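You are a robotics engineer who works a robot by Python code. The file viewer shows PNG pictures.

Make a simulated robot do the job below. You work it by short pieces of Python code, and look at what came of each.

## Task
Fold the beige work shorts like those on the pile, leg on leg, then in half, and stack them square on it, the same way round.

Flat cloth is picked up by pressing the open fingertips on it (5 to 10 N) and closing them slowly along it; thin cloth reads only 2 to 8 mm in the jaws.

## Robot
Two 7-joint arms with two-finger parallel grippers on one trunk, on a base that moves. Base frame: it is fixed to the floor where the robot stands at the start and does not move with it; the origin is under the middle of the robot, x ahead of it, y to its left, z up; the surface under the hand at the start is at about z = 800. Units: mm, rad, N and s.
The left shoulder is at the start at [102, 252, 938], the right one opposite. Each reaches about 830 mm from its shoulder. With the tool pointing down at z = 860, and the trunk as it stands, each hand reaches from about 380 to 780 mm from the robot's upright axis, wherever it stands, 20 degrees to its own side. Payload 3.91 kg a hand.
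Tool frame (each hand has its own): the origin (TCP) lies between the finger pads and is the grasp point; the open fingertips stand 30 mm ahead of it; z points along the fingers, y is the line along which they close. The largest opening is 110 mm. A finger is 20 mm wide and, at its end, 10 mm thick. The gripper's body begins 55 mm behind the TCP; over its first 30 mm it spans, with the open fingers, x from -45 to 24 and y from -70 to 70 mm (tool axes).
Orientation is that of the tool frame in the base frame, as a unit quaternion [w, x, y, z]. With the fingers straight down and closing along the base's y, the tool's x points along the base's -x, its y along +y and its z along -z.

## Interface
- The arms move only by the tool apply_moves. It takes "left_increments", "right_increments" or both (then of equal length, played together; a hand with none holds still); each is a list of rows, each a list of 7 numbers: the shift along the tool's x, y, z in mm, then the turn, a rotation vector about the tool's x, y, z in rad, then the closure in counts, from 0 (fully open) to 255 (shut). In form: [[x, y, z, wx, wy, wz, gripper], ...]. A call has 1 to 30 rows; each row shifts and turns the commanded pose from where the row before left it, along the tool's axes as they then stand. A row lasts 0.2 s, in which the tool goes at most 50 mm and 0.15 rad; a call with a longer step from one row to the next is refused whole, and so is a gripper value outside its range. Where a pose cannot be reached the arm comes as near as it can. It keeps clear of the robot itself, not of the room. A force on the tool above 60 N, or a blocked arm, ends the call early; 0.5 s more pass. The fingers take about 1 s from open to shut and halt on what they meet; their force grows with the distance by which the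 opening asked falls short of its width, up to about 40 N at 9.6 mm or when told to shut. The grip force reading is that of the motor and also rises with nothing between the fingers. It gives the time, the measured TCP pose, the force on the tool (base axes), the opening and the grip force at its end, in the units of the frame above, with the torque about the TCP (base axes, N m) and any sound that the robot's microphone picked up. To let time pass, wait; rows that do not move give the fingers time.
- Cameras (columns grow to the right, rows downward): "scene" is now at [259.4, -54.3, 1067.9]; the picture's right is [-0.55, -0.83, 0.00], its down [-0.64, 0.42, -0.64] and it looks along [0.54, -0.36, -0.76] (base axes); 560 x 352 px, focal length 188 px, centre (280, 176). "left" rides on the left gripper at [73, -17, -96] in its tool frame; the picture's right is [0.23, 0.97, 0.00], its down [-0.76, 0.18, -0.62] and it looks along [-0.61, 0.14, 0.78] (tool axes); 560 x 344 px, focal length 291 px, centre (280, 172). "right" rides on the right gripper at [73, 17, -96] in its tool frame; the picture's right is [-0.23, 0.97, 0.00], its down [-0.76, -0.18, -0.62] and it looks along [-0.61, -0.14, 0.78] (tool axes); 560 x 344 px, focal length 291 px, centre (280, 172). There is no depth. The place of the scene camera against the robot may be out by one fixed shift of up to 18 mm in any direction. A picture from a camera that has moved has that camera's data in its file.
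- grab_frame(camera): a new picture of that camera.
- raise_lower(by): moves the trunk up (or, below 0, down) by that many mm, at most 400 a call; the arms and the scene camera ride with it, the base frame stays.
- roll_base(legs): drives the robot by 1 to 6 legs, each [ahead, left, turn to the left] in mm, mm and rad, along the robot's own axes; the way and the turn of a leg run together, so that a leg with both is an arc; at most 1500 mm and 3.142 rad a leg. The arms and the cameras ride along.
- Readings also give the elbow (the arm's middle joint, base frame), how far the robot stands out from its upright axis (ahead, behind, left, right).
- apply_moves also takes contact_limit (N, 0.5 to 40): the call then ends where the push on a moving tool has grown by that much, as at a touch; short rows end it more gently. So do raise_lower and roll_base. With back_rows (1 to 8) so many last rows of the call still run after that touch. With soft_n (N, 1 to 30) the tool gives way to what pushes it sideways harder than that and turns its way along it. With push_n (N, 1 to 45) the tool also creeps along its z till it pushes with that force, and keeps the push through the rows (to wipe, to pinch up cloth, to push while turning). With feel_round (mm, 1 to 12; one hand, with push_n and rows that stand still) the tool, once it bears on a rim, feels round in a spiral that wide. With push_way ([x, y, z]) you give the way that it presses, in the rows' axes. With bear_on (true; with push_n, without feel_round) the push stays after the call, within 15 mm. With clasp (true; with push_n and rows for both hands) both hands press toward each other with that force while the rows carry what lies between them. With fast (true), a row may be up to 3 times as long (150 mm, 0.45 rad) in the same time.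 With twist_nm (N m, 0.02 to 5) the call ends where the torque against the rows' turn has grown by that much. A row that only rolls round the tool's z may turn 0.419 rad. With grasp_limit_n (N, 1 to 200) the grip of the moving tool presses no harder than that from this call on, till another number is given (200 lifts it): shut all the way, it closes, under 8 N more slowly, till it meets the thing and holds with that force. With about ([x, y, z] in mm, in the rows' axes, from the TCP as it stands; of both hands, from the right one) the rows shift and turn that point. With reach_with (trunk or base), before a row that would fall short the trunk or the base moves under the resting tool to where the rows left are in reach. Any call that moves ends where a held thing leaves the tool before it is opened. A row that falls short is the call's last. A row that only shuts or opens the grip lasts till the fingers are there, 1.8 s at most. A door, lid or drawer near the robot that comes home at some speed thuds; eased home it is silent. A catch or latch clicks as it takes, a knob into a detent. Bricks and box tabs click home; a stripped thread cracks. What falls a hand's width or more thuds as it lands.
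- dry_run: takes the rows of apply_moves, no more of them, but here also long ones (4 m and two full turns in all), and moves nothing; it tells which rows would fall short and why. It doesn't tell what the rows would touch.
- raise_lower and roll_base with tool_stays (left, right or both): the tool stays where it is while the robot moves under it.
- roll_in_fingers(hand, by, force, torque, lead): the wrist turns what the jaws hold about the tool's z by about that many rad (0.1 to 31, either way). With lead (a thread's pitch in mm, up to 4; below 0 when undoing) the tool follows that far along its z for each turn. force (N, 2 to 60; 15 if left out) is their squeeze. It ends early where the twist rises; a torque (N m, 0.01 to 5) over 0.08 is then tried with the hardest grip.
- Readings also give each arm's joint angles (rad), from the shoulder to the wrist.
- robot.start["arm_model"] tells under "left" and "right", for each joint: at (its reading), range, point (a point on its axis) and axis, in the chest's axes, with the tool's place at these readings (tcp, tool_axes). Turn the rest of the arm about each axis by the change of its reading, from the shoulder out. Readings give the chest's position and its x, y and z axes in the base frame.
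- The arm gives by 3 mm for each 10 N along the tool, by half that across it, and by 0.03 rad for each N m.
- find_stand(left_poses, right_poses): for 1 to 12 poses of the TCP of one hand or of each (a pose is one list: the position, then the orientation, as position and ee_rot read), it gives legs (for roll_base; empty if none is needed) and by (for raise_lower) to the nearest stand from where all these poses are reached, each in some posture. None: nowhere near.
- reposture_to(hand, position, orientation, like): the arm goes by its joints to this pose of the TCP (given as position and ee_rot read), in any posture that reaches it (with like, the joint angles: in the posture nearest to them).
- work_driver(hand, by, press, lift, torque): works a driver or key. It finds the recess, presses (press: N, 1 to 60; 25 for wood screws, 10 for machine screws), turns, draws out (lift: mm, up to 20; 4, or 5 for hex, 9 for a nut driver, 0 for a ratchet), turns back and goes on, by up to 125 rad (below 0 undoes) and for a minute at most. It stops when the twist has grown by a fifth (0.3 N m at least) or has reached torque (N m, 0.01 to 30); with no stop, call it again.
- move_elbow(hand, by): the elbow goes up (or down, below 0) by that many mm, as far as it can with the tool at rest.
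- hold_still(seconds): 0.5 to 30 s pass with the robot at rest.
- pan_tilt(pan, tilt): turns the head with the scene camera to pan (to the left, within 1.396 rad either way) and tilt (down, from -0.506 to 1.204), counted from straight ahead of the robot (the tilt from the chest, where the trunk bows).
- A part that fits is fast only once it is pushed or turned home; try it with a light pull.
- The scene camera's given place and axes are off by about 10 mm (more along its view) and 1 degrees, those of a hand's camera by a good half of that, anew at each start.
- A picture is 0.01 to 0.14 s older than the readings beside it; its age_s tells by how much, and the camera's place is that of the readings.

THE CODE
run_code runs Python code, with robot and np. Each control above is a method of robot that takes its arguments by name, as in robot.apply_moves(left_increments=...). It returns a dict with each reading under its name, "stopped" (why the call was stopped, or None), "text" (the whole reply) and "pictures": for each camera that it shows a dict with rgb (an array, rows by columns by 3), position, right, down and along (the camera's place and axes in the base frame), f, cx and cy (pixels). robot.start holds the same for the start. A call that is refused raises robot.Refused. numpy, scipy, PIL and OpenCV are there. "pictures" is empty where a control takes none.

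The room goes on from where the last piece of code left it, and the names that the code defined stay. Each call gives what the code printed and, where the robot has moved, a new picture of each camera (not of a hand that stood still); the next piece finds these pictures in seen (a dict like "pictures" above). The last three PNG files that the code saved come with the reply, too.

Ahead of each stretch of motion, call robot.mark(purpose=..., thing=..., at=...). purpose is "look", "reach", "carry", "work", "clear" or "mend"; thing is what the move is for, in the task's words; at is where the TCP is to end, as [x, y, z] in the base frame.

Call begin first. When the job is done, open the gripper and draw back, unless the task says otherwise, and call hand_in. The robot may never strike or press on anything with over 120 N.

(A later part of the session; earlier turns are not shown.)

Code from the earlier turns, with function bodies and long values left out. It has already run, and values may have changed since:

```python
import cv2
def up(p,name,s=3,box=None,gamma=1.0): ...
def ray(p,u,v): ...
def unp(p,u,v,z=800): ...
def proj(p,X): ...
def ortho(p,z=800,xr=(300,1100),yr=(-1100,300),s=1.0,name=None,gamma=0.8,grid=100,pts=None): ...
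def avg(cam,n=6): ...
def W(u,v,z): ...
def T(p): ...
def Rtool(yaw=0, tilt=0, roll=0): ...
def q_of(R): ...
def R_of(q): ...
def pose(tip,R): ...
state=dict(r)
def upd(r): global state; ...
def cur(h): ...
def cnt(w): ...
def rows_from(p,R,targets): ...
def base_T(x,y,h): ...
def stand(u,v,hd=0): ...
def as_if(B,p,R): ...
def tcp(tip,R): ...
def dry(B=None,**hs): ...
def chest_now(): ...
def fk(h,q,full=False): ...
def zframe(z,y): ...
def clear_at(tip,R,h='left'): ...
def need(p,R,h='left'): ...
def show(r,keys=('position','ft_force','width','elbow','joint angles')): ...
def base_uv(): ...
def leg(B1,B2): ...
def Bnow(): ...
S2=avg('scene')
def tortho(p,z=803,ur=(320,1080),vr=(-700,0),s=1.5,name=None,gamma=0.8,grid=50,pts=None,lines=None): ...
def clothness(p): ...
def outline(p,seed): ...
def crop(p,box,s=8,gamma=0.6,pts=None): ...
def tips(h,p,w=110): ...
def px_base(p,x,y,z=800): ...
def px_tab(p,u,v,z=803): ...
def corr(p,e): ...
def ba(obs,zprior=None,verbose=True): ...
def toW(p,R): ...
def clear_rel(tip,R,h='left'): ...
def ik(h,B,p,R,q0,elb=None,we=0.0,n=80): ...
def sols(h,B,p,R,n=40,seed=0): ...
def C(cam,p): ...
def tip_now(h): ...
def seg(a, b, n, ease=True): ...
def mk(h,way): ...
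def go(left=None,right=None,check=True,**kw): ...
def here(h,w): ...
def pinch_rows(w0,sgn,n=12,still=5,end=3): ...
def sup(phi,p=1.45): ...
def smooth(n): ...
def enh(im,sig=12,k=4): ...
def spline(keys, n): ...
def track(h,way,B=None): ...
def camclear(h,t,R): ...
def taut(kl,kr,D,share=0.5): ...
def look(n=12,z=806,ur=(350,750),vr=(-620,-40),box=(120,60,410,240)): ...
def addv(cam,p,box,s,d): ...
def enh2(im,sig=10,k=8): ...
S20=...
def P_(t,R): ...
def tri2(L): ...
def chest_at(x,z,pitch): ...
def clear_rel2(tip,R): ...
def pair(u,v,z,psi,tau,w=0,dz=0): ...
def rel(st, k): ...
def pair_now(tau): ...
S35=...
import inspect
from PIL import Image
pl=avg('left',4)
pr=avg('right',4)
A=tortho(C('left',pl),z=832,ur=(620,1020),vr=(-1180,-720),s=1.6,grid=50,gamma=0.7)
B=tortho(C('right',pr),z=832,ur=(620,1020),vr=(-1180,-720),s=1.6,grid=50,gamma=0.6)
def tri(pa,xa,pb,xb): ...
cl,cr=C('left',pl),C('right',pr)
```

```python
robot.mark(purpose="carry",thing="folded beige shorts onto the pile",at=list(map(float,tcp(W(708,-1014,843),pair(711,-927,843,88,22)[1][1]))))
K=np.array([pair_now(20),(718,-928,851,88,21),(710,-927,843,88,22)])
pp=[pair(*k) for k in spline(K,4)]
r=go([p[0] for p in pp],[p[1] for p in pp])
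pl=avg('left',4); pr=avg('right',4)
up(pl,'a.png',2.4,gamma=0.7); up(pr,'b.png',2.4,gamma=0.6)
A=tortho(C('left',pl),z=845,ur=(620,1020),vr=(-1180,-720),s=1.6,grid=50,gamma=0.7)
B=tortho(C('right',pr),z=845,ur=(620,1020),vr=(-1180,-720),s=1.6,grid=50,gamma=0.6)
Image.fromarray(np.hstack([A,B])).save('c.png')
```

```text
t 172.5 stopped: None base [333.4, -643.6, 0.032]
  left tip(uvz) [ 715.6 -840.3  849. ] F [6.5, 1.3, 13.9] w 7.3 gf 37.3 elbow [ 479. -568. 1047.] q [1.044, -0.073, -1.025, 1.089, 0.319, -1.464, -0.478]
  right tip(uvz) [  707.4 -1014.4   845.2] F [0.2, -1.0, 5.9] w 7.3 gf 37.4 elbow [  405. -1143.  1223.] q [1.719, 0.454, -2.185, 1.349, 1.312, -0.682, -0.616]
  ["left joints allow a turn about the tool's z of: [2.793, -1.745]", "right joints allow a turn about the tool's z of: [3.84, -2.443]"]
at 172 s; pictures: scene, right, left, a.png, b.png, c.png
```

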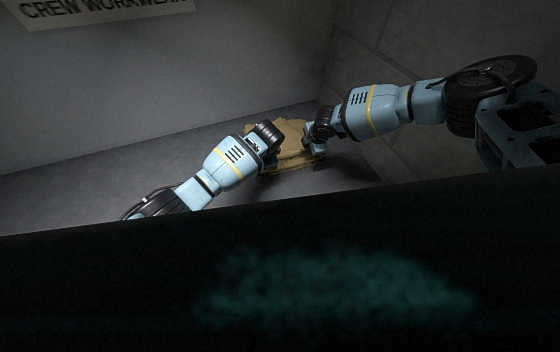

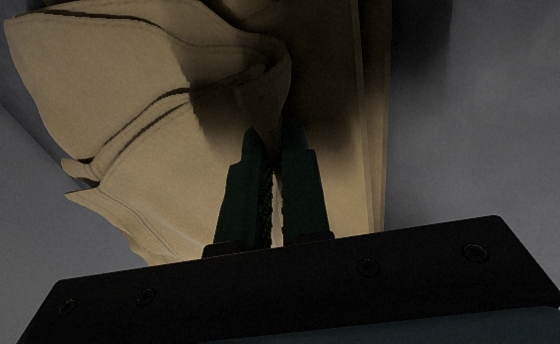

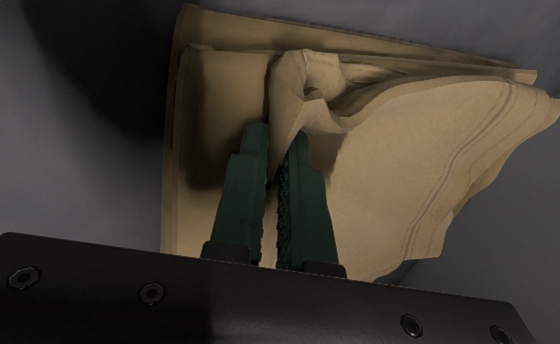

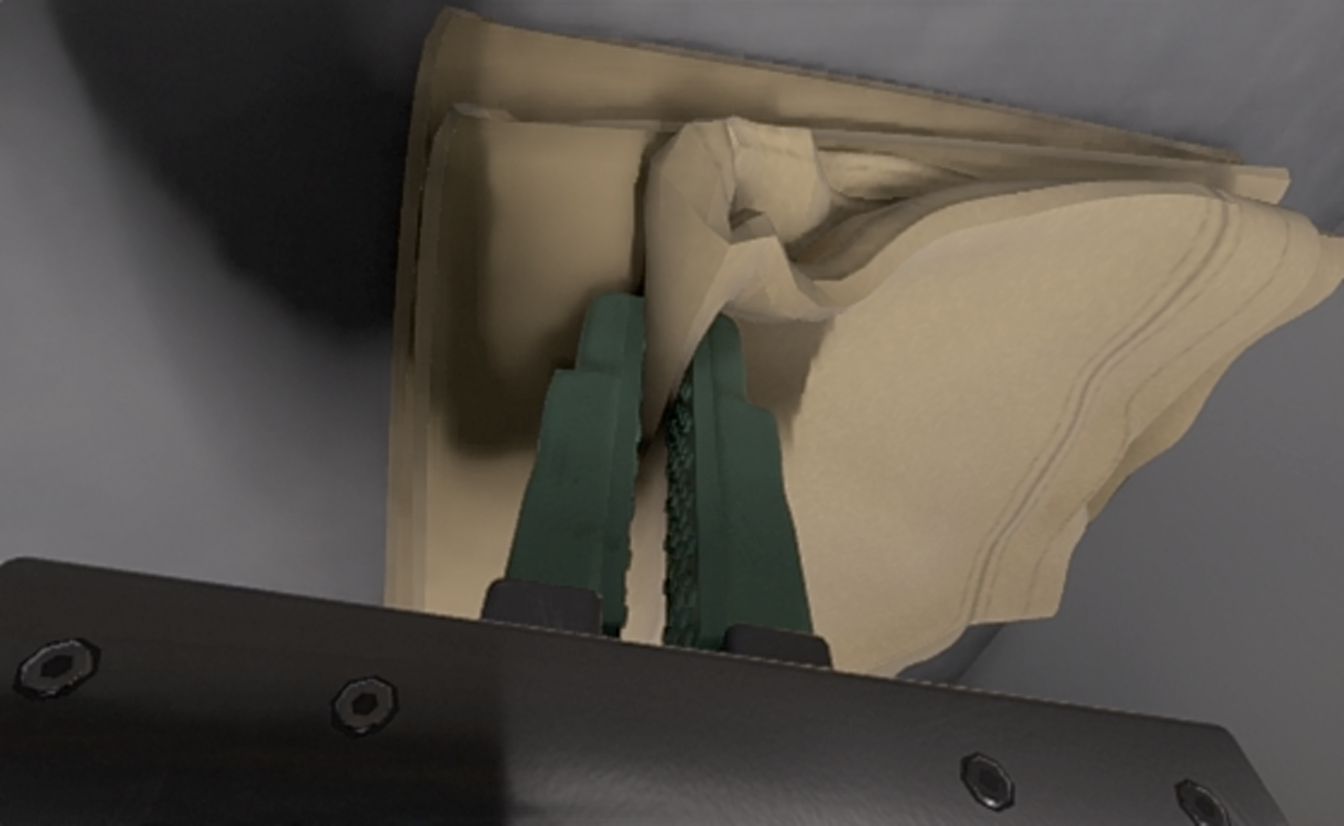

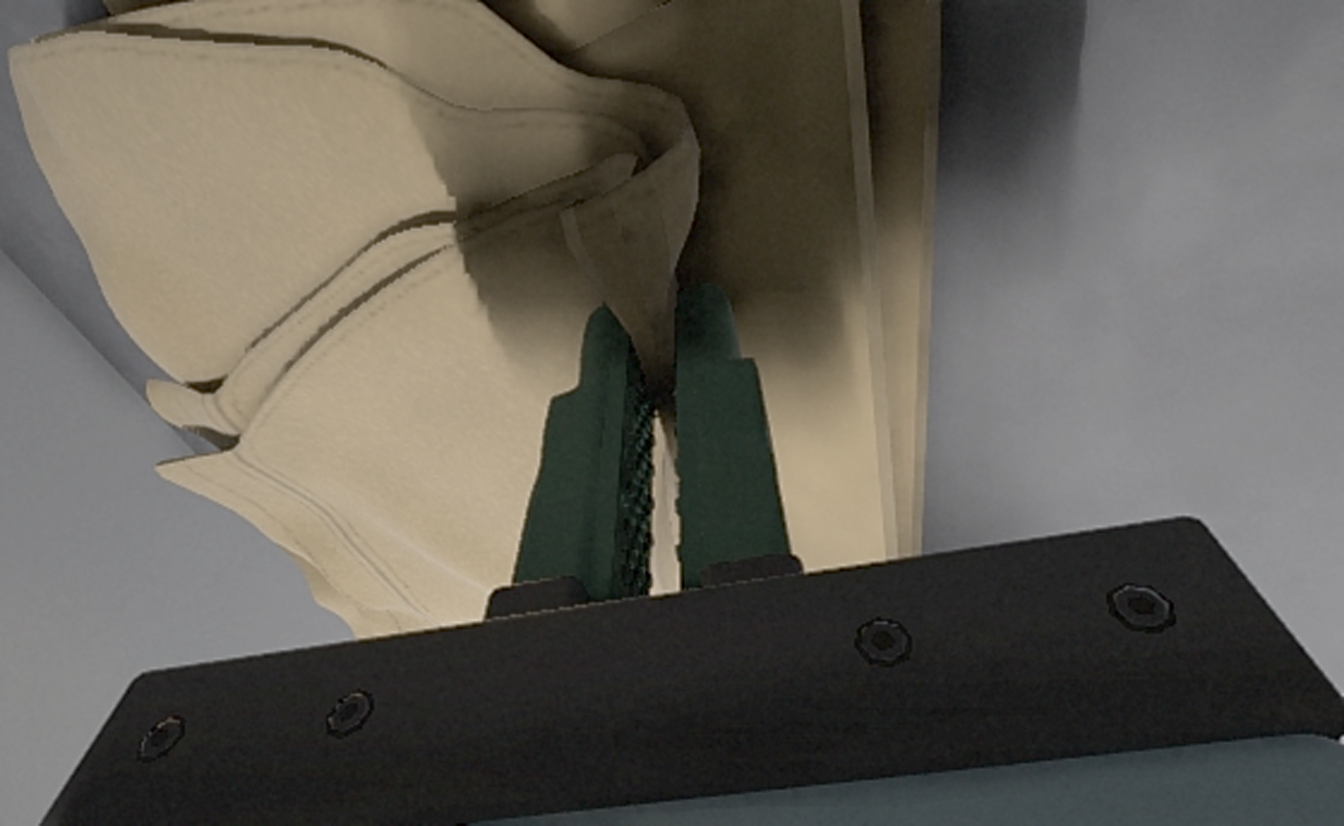

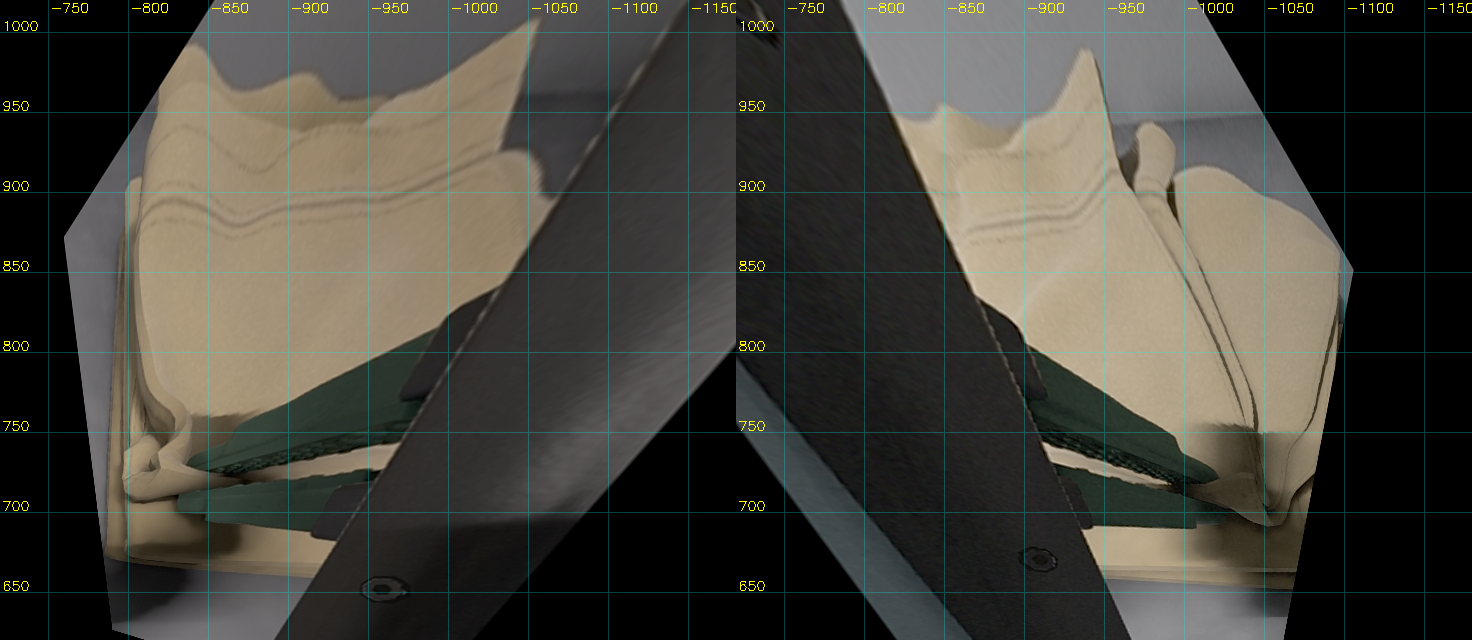

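```python
def pr2(u,z,tau,w,dzl=2.0,v=-927):
    a,b=pair(u,v,z,88,tau,w);return (a[0]+[0,0,dzl],a[1],a[2]),b
keys=[pr2(711,847,22,12),pr2(707,850,20,22),pr2(702,852,17,32),pr2(697,854,14,42),pr2(694,855,12,46),pr2(694,855,12,46)]
robot.mark(purpose="clear",thing="let go of the folded shorts on the pile",at=list(map(float,tcp(W(*keys[-1][1][0]),keys[-1][1][1]))))
r=go([p[0] for p in keys],[p[1] for p in keys])
pl=avg('left',4); pr=avg('right',4)
up(pl,'a.png',2.4,gamma=0.7); up(pr,'b.png',2.4,gamma=0.6)
A=tortho(C('left',pl),z=845,ur=(620,1020),vr=(-1180,-720),s=1.6,grid=50,gamma=0.7)
B=tortho(C('right',pr),z=845,ur=(620,1020),vr=(-1180,-720),s=1.6,grid=50,gamma=0.6)
Image.fromarray(np.hstack([A,B])).save('c.png')
```

```text
t 175.3 stopped: None base [333.3, -643.7, 0.032]
  left tip(uvz) [ 695.1 -838.6  851.3] F [0.2, -0.1, 0.1] w 45.9 gf 0.1 elbow [ 483. -580. 1059.] q [1.082, -0.112, -0.939, 1.0, 0.478, -1.574, -0.576]
  right tip(uvz) [  691.3 -1013.8   853.6] F [-0.3, -0.5, 0.0] w 46.4 gf 0.1 elbow [  410. -1136.  1225.] q [1.723, 0.429, -2.126, 1.271, 1.569, -0.866, -0.846]
  ["left joints allow a turn about the tool's z of: [2.618, -1.745]", "right joints allow a turn about the tool's z of: [3.84, -2.094]"]
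at 175 s; pictures: scene, right, left, a.png, b.png, c.png
```

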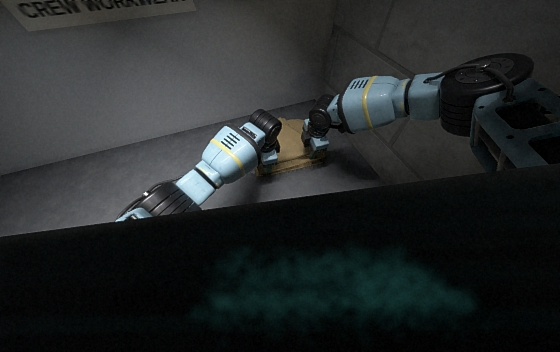

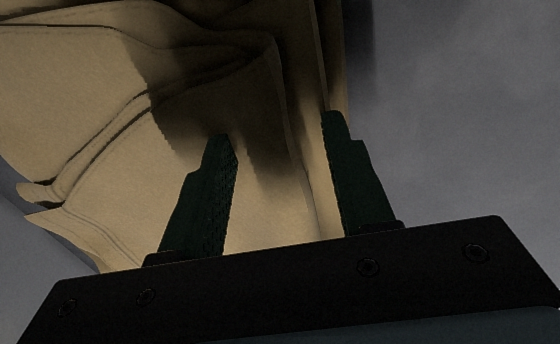

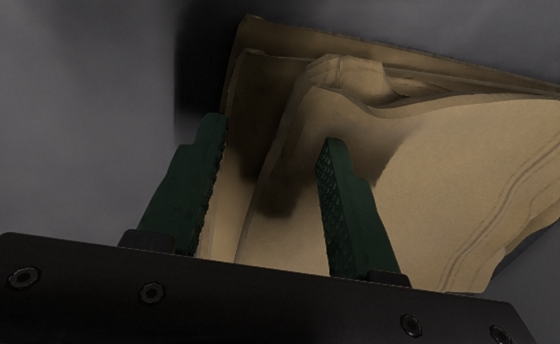

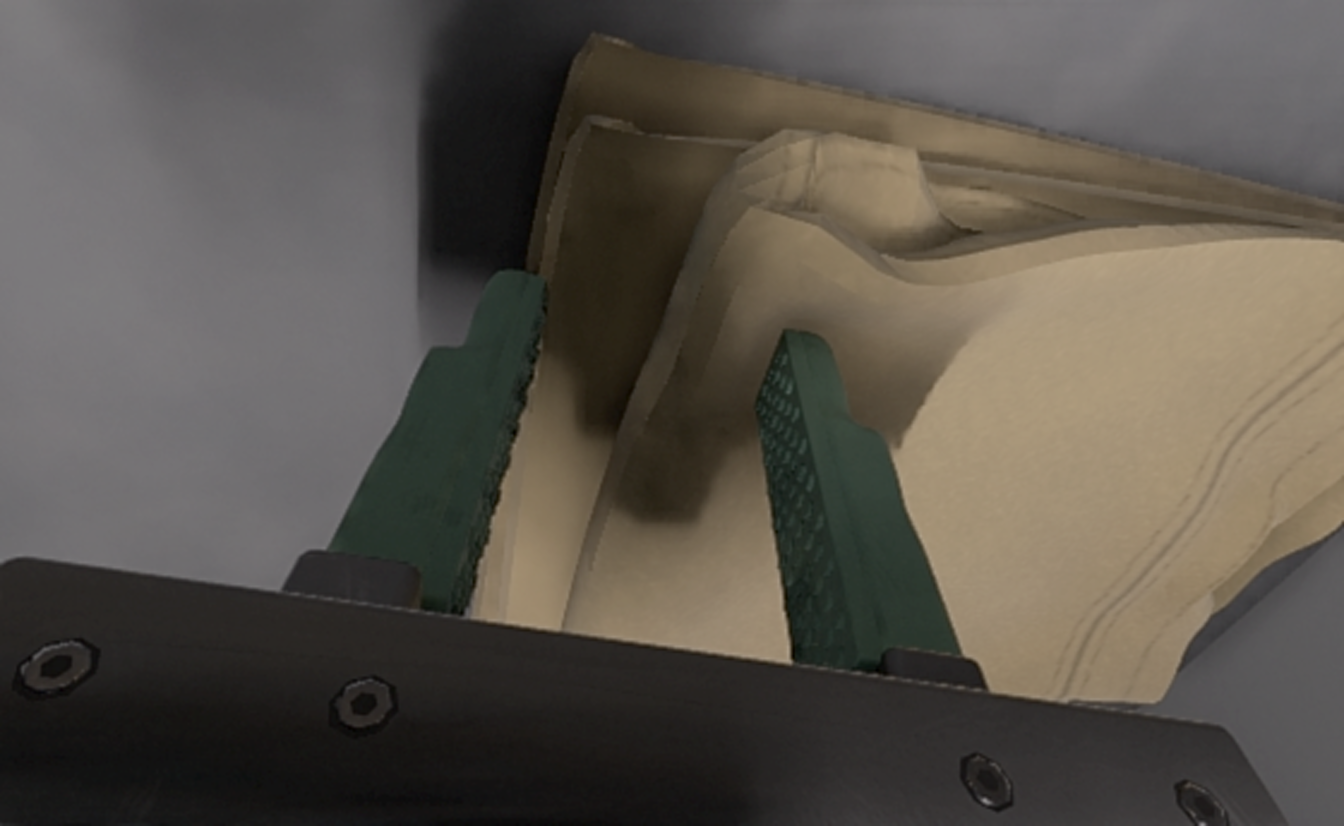

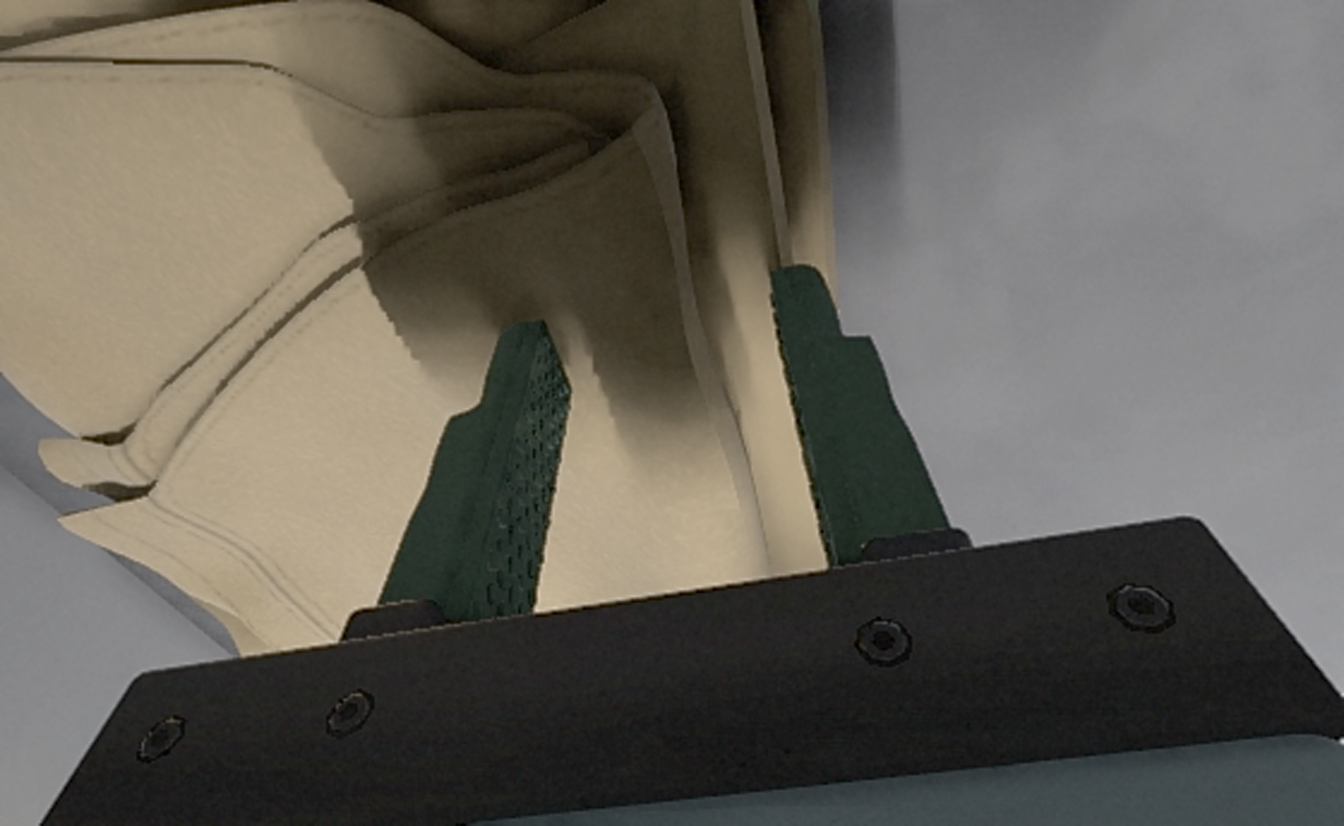

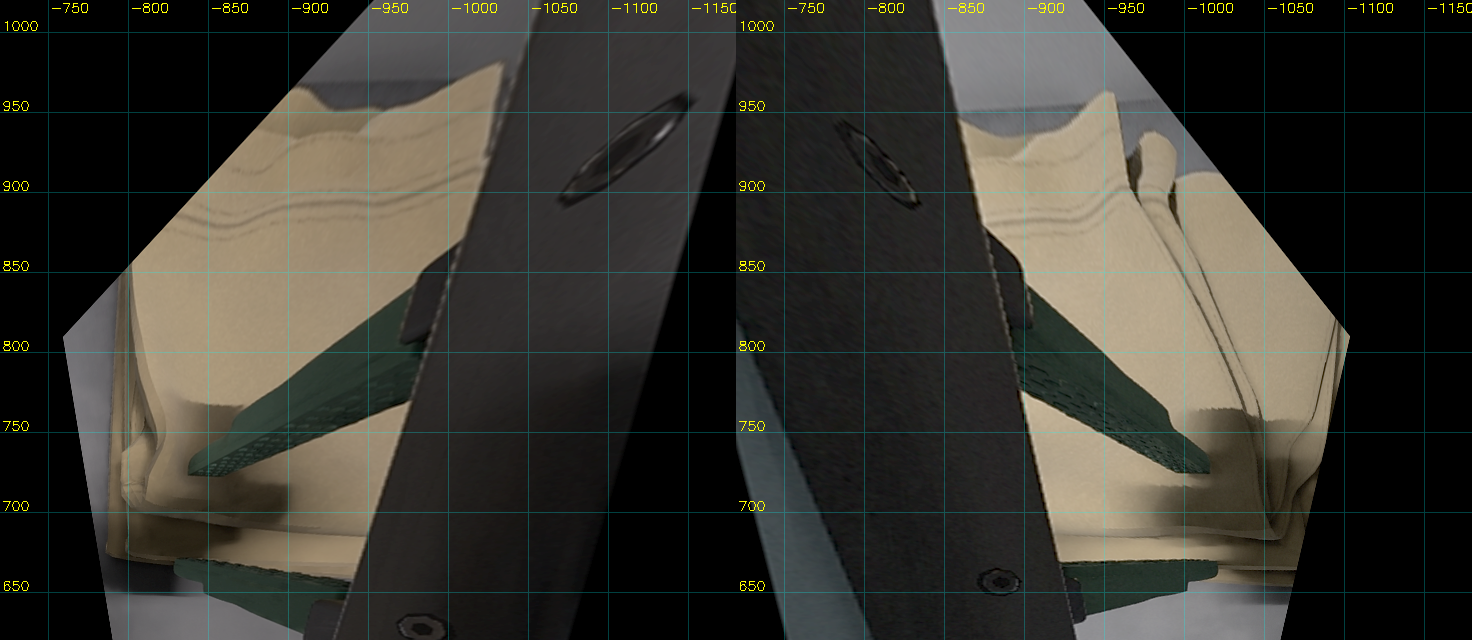

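```python
a,b=pair(712,-927,975,88,8,70)
wl=seg(here('left',46),a,7);wr=seg(here('right',46),b,7)
print(track('right',wr)[-1],track('left',wl)[-1])
if track('right',wr)[-1][1][1]>-1168:
    robot.mark(purpose="clear",thing="hands up from the stacked shorts",at=list(map(float,tcp(W(*b[0]),b[1]))))
    r=go(wl,wr)
    pl=avg('left',4); pr=avg('right',4)
    up(pl,'a.png',2.4,gamma=0.7); up(pr,'b.png',2.4,gamma=0.6)
    A=tortho(C('left',pl),z=845,ur=(620,1020),vr=(-1180,-720),s=1.6,grid=50,gamma=0.7)
    B=tortho(C('right',pr),z=845,ur=(620,1020),vr=(-1180,-720),s=1.6,grid=50,gamma=0.6)
    Image.fromarray(np.hstack([A,B])).save('c.png')
```

```text
(np.True_, array([  412., -1138.,  1285.]), array([  678., -1013.,  1193.]), 1100) (np.True_, array([ 519., -591., 1114.]), array([ 684., -839., 1193.]), 1100)
t 177.3 stopped: None base [333.3, -643.7, 0.032]
  left tip(uvz) [ 715.7 -840.2  974.9] F [-0.1, -0.4, 0.4] w 71.0 gf 0.1 elbow [ 512. -595. 1120.] q [1.281, -0.141, -0.829, 1.004, 0.583, -1.808, -0.616]
  right tip(uvz) [  709.8 -1014.3   975.4] F [0.1, -0.3, 0.1] w 70.3 gf 0.0 elbow [  409. -1136.  1281.] q [1.892, 0.435, -2.019, 1.232, 1.761, -1.138, -0.988]
  ["left joints allow a turn about the tool's z of: [2.618, -1.92]", "right joints allow a turn about the tool's z of: [4.014, -1.92]"]
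at 177 s; pictures: scene, right, left, a.png, b.png, c.png
```

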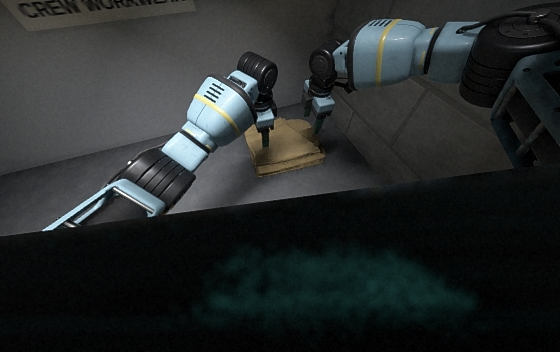

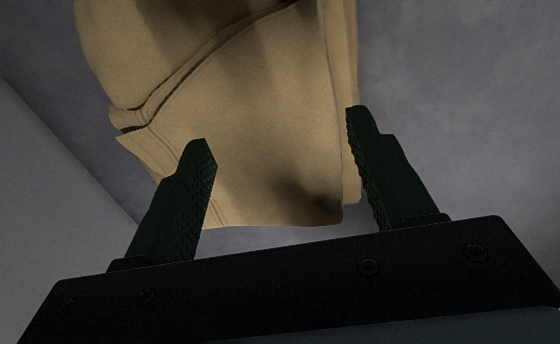

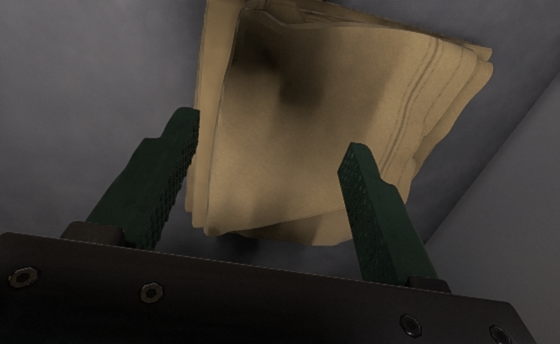

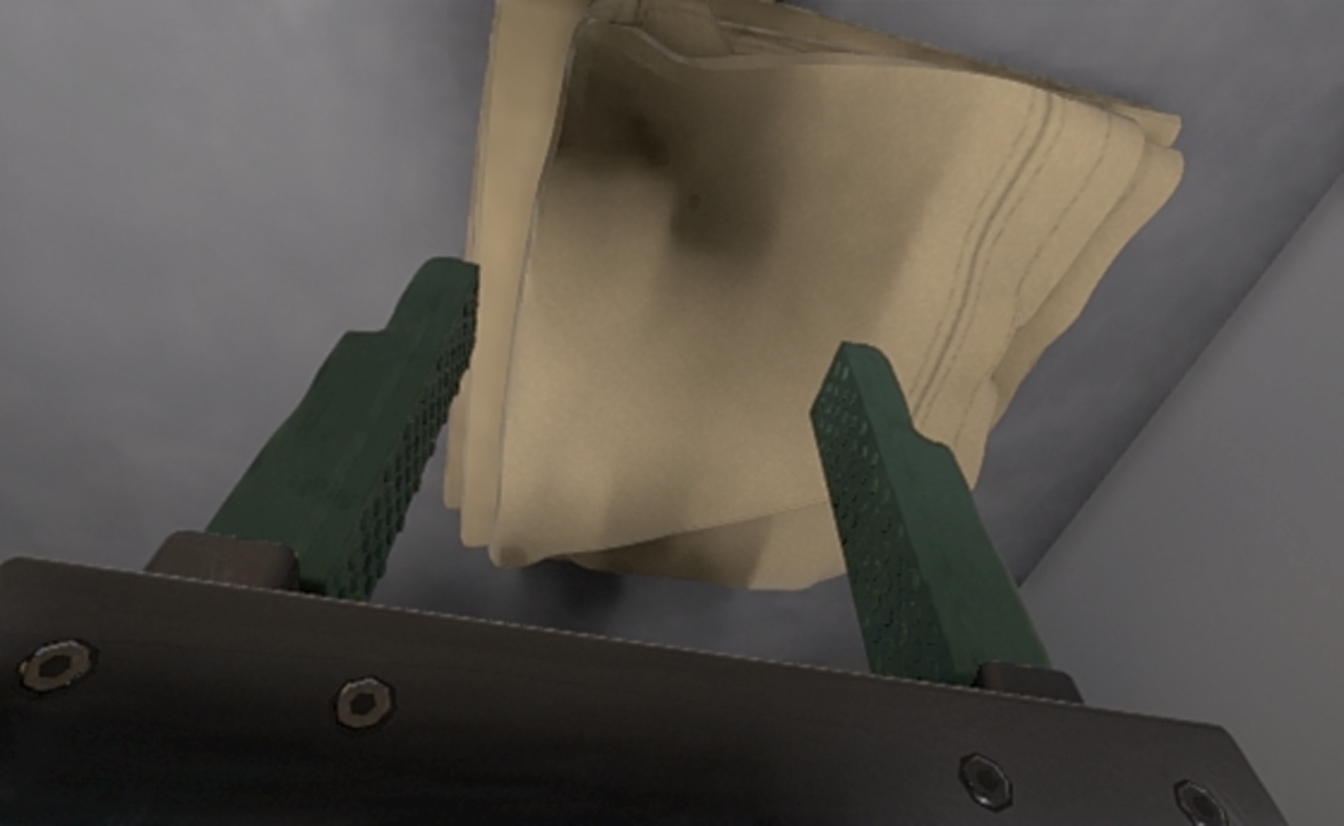

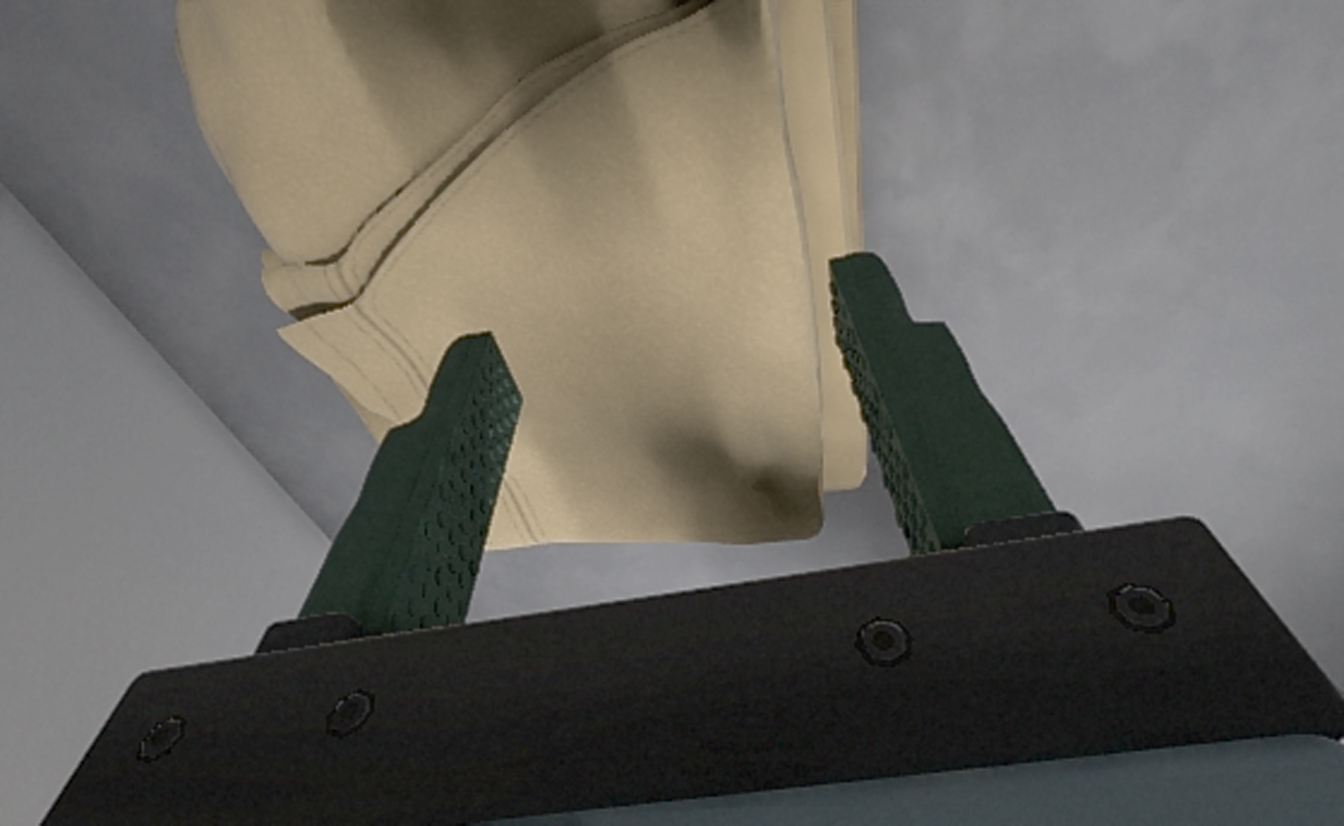

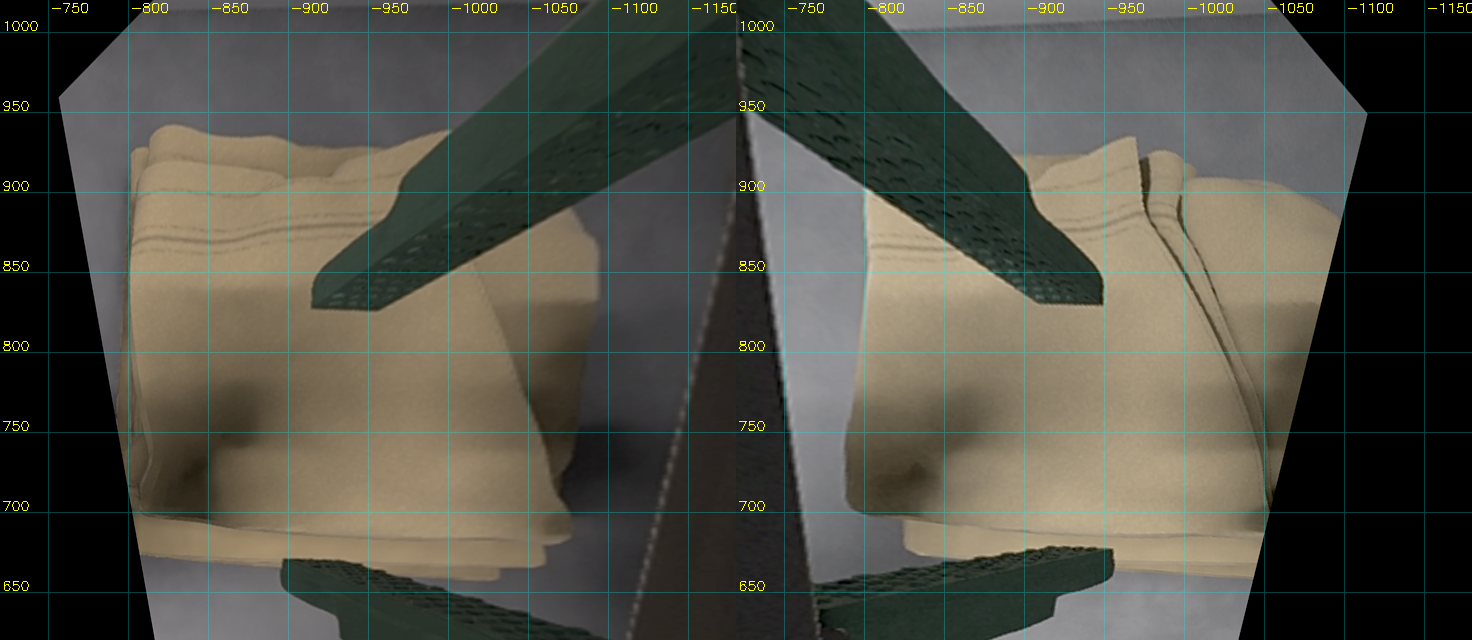

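```python
pics={}
for k,v in list(globals().items()):
    if isinstance(v,dict):
        if 'rgb' in v and 'position' in v: pics[k]=v
        elif 'pictures' in v and isinstance(v['pictures'],dict):
            for c,p in v['pictures'].items(): pics[k+'.'+c]=p
        else:
            for c,p in v.items():
                if isinstance(p,dict) and 'rgb' in p: pics[k+'.'+str(c)]=p
for c,p in robot.start['pictures'].items(): pics['start.'+c]=p
for k,p in pics.items(): print(k,p['rgb'].shape,T(np.array(p['position'])).round(),T(np.array(p['along'])).round(2))
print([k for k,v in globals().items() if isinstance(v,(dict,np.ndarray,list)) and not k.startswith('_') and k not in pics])
```

```text
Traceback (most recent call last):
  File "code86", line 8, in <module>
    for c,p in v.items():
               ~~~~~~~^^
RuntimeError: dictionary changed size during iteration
at 177 s; pictures: none, as the robot has not moved
```

```python
def allpics():
    out={}
    for k,v in list(globals().items()):
        if k in('pics','v','p'): continue
        if isinstance(v,dict):
            if 'rgb' in v and 'position' in v: out[k]=v
            elif 'pictures' in v and isinstance(v['pictures'],dict):
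                for c,p in list(v['pictures'].items()): out[k+'.'+c]=p
            else:
                for c,p in list(v.items()):
                    if isinstance(p,dict) and 'rgb' in p: out[k+'.'+str(c)]=p
    for c,p in robot.start['pictures'].items(): out['start.'+c]=p
    return out
pics=allpics()
for k,p in pics.items(): print(k,p['rgb'].shape,T(np.array(p['position'])).round(),T(np.array(p['along'])).round(2))
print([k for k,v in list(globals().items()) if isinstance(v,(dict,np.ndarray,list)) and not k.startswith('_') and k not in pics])
```

```text
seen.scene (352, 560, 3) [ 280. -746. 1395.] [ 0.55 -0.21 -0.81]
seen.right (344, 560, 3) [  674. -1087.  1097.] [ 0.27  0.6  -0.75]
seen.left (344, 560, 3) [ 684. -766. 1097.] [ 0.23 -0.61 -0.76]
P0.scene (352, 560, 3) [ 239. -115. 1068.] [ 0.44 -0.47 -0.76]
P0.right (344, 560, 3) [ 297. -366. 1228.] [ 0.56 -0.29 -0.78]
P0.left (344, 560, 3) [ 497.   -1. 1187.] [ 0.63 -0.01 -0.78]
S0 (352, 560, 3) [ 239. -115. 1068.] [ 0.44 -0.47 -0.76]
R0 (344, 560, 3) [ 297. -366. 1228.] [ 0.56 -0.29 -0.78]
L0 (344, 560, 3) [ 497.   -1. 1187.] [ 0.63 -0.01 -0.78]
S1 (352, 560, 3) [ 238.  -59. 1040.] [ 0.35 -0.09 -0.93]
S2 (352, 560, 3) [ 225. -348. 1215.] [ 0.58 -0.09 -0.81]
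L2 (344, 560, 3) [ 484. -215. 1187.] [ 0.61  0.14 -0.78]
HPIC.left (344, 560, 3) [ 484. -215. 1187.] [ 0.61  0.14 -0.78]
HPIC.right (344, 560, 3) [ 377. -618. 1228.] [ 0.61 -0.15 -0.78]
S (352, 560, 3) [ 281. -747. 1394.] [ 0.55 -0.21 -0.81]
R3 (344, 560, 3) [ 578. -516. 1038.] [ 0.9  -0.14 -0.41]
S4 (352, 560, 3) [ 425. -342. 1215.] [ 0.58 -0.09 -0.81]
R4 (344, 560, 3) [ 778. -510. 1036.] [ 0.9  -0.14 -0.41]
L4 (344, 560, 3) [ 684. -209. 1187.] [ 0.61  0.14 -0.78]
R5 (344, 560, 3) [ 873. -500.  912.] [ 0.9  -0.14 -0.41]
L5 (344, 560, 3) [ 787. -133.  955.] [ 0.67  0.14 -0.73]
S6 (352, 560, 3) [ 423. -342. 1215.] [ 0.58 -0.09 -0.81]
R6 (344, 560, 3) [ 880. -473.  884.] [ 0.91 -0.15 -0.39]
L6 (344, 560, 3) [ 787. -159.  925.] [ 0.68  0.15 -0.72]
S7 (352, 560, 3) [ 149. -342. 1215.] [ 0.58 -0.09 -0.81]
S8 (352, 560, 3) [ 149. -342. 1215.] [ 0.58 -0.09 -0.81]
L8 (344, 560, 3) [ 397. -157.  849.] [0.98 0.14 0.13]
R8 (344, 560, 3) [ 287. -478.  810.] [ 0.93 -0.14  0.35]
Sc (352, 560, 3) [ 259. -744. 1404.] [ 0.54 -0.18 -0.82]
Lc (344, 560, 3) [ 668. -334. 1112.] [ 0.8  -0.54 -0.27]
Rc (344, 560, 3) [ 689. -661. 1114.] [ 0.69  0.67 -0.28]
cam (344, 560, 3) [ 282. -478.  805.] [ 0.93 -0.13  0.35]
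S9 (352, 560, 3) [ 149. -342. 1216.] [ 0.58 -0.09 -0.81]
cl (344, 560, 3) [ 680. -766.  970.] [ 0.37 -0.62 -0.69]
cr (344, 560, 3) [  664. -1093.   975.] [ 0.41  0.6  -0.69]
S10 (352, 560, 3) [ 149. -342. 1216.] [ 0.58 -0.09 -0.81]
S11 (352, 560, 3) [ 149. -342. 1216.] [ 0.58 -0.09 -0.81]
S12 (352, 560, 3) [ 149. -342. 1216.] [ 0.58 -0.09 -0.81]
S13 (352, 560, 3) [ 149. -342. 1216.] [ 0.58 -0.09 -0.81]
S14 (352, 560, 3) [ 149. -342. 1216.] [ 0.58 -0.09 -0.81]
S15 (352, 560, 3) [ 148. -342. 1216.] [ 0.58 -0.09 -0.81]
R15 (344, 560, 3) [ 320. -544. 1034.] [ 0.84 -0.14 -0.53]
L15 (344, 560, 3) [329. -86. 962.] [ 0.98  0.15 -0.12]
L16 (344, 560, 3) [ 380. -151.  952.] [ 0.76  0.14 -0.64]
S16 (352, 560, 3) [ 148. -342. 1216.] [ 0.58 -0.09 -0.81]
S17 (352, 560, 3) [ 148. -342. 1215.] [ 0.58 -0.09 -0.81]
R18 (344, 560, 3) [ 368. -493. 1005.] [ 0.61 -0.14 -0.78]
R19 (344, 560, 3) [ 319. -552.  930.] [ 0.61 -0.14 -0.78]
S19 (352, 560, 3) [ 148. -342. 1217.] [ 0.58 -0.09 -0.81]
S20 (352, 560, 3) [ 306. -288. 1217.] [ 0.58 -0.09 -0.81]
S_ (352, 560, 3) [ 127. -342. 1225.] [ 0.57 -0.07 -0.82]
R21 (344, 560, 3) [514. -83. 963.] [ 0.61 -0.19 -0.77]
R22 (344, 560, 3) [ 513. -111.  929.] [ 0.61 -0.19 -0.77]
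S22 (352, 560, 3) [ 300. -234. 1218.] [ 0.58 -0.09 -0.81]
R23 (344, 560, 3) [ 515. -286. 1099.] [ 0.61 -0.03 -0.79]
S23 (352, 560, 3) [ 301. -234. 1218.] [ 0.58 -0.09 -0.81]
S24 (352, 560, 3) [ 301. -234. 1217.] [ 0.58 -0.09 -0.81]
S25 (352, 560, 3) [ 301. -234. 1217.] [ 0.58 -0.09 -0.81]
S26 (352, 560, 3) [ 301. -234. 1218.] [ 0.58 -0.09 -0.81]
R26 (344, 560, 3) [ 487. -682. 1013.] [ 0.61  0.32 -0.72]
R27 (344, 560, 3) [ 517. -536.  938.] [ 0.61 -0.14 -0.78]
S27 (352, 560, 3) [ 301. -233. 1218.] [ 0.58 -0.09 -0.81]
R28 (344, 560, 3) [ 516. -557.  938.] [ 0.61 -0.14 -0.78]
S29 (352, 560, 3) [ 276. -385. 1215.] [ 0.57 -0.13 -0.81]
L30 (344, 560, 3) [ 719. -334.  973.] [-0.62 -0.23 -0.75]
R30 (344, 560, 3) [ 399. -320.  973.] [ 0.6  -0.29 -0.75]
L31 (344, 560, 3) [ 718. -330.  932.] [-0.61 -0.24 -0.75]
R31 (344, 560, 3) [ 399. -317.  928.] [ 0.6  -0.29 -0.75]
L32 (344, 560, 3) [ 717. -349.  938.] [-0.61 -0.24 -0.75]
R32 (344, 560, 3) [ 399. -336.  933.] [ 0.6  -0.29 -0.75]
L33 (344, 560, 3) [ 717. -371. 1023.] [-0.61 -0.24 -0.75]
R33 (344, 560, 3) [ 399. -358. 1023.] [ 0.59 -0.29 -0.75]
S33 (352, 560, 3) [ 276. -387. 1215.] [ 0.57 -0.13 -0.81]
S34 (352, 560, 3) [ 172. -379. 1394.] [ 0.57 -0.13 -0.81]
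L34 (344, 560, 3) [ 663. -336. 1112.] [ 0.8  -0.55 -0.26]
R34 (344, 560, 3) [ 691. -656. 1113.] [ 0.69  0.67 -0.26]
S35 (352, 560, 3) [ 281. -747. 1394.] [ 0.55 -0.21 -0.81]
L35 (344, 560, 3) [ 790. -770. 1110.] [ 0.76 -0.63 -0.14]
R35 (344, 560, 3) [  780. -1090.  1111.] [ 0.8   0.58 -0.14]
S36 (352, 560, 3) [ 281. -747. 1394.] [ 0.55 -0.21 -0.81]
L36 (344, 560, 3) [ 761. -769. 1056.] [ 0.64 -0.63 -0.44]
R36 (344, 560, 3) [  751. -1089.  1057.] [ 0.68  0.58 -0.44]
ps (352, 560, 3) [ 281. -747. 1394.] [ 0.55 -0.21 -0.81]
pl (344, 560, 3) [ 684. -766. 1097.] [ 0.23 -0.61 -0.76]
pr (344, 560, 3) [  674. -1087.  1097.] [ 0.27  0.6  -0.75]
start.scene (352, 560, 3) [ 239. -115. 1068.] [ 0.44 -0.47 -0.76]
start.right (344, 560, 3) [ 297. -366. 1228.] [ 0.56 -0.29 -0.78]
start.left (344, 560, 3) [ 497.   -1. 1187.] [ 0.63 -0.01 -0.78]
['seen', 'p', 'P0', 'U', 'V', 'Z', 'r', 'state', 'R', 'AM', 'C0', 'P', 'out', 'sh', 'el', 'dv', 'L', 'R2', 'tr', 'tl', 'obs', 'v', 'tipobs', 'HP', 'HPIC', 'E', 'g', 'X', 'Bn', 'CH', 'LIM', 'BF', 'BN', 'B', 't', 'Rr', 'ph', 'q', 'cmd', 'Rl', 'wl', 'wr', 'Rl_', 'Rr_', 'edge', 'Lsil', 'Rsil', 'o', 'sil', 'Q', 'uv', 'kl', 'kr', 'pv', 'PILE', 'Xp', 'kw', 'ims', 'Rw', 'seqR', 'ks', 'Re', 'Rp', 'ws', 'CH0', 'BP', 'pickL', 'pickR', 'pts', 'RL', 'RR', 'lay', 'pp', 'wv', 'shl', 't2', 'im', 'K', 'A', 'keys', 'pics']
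at 177 s; pictures: none, as the robot has not moved
```

```python
S40=avg('scene',12);L40=pl;R40=pr
kwv=dict(ur=(620,1000),vr=(-1140,-760),s=1.9,grid=50,gamma=0.7)
A=tortho(C('scene',S35),z=827,**kwv);B=tortho(C('scene',S40),z=848,**kwv)
Image.fromarray(np.hstack([A,B])).save('a.png')
A=tortho(C('scene',S2),z=805,ur=(380,1060),vr=(-660,-20),s=1.1,grid=50,gamma=0.7)
B=tortho(C('scene',S20),z=808,ur=(380,1060),vr=(-660,-20),s=1.1,grid=50,gamma=0.7)
Image.fromarray(np.hstack([A,B])).save('b.png')
def cr_(p,box,s=6,g=0.65):
    im=p['rgb'][box[1]:box[3],box[0]:box[2]];im=(255*(im/255.)**g).astype(np.uint8);return cv2.resize(im,None,fx=s,fy=s,interpolation=cv2.INTER_CUBIC)
Image.fromarray(np.hstack([cr_(S35,(230,95,345,190)),cr_(S40,(230,95,345,190))])).save('c.png')
```

```text
at 177 s; pictures: a.png, b.png, c.png
```

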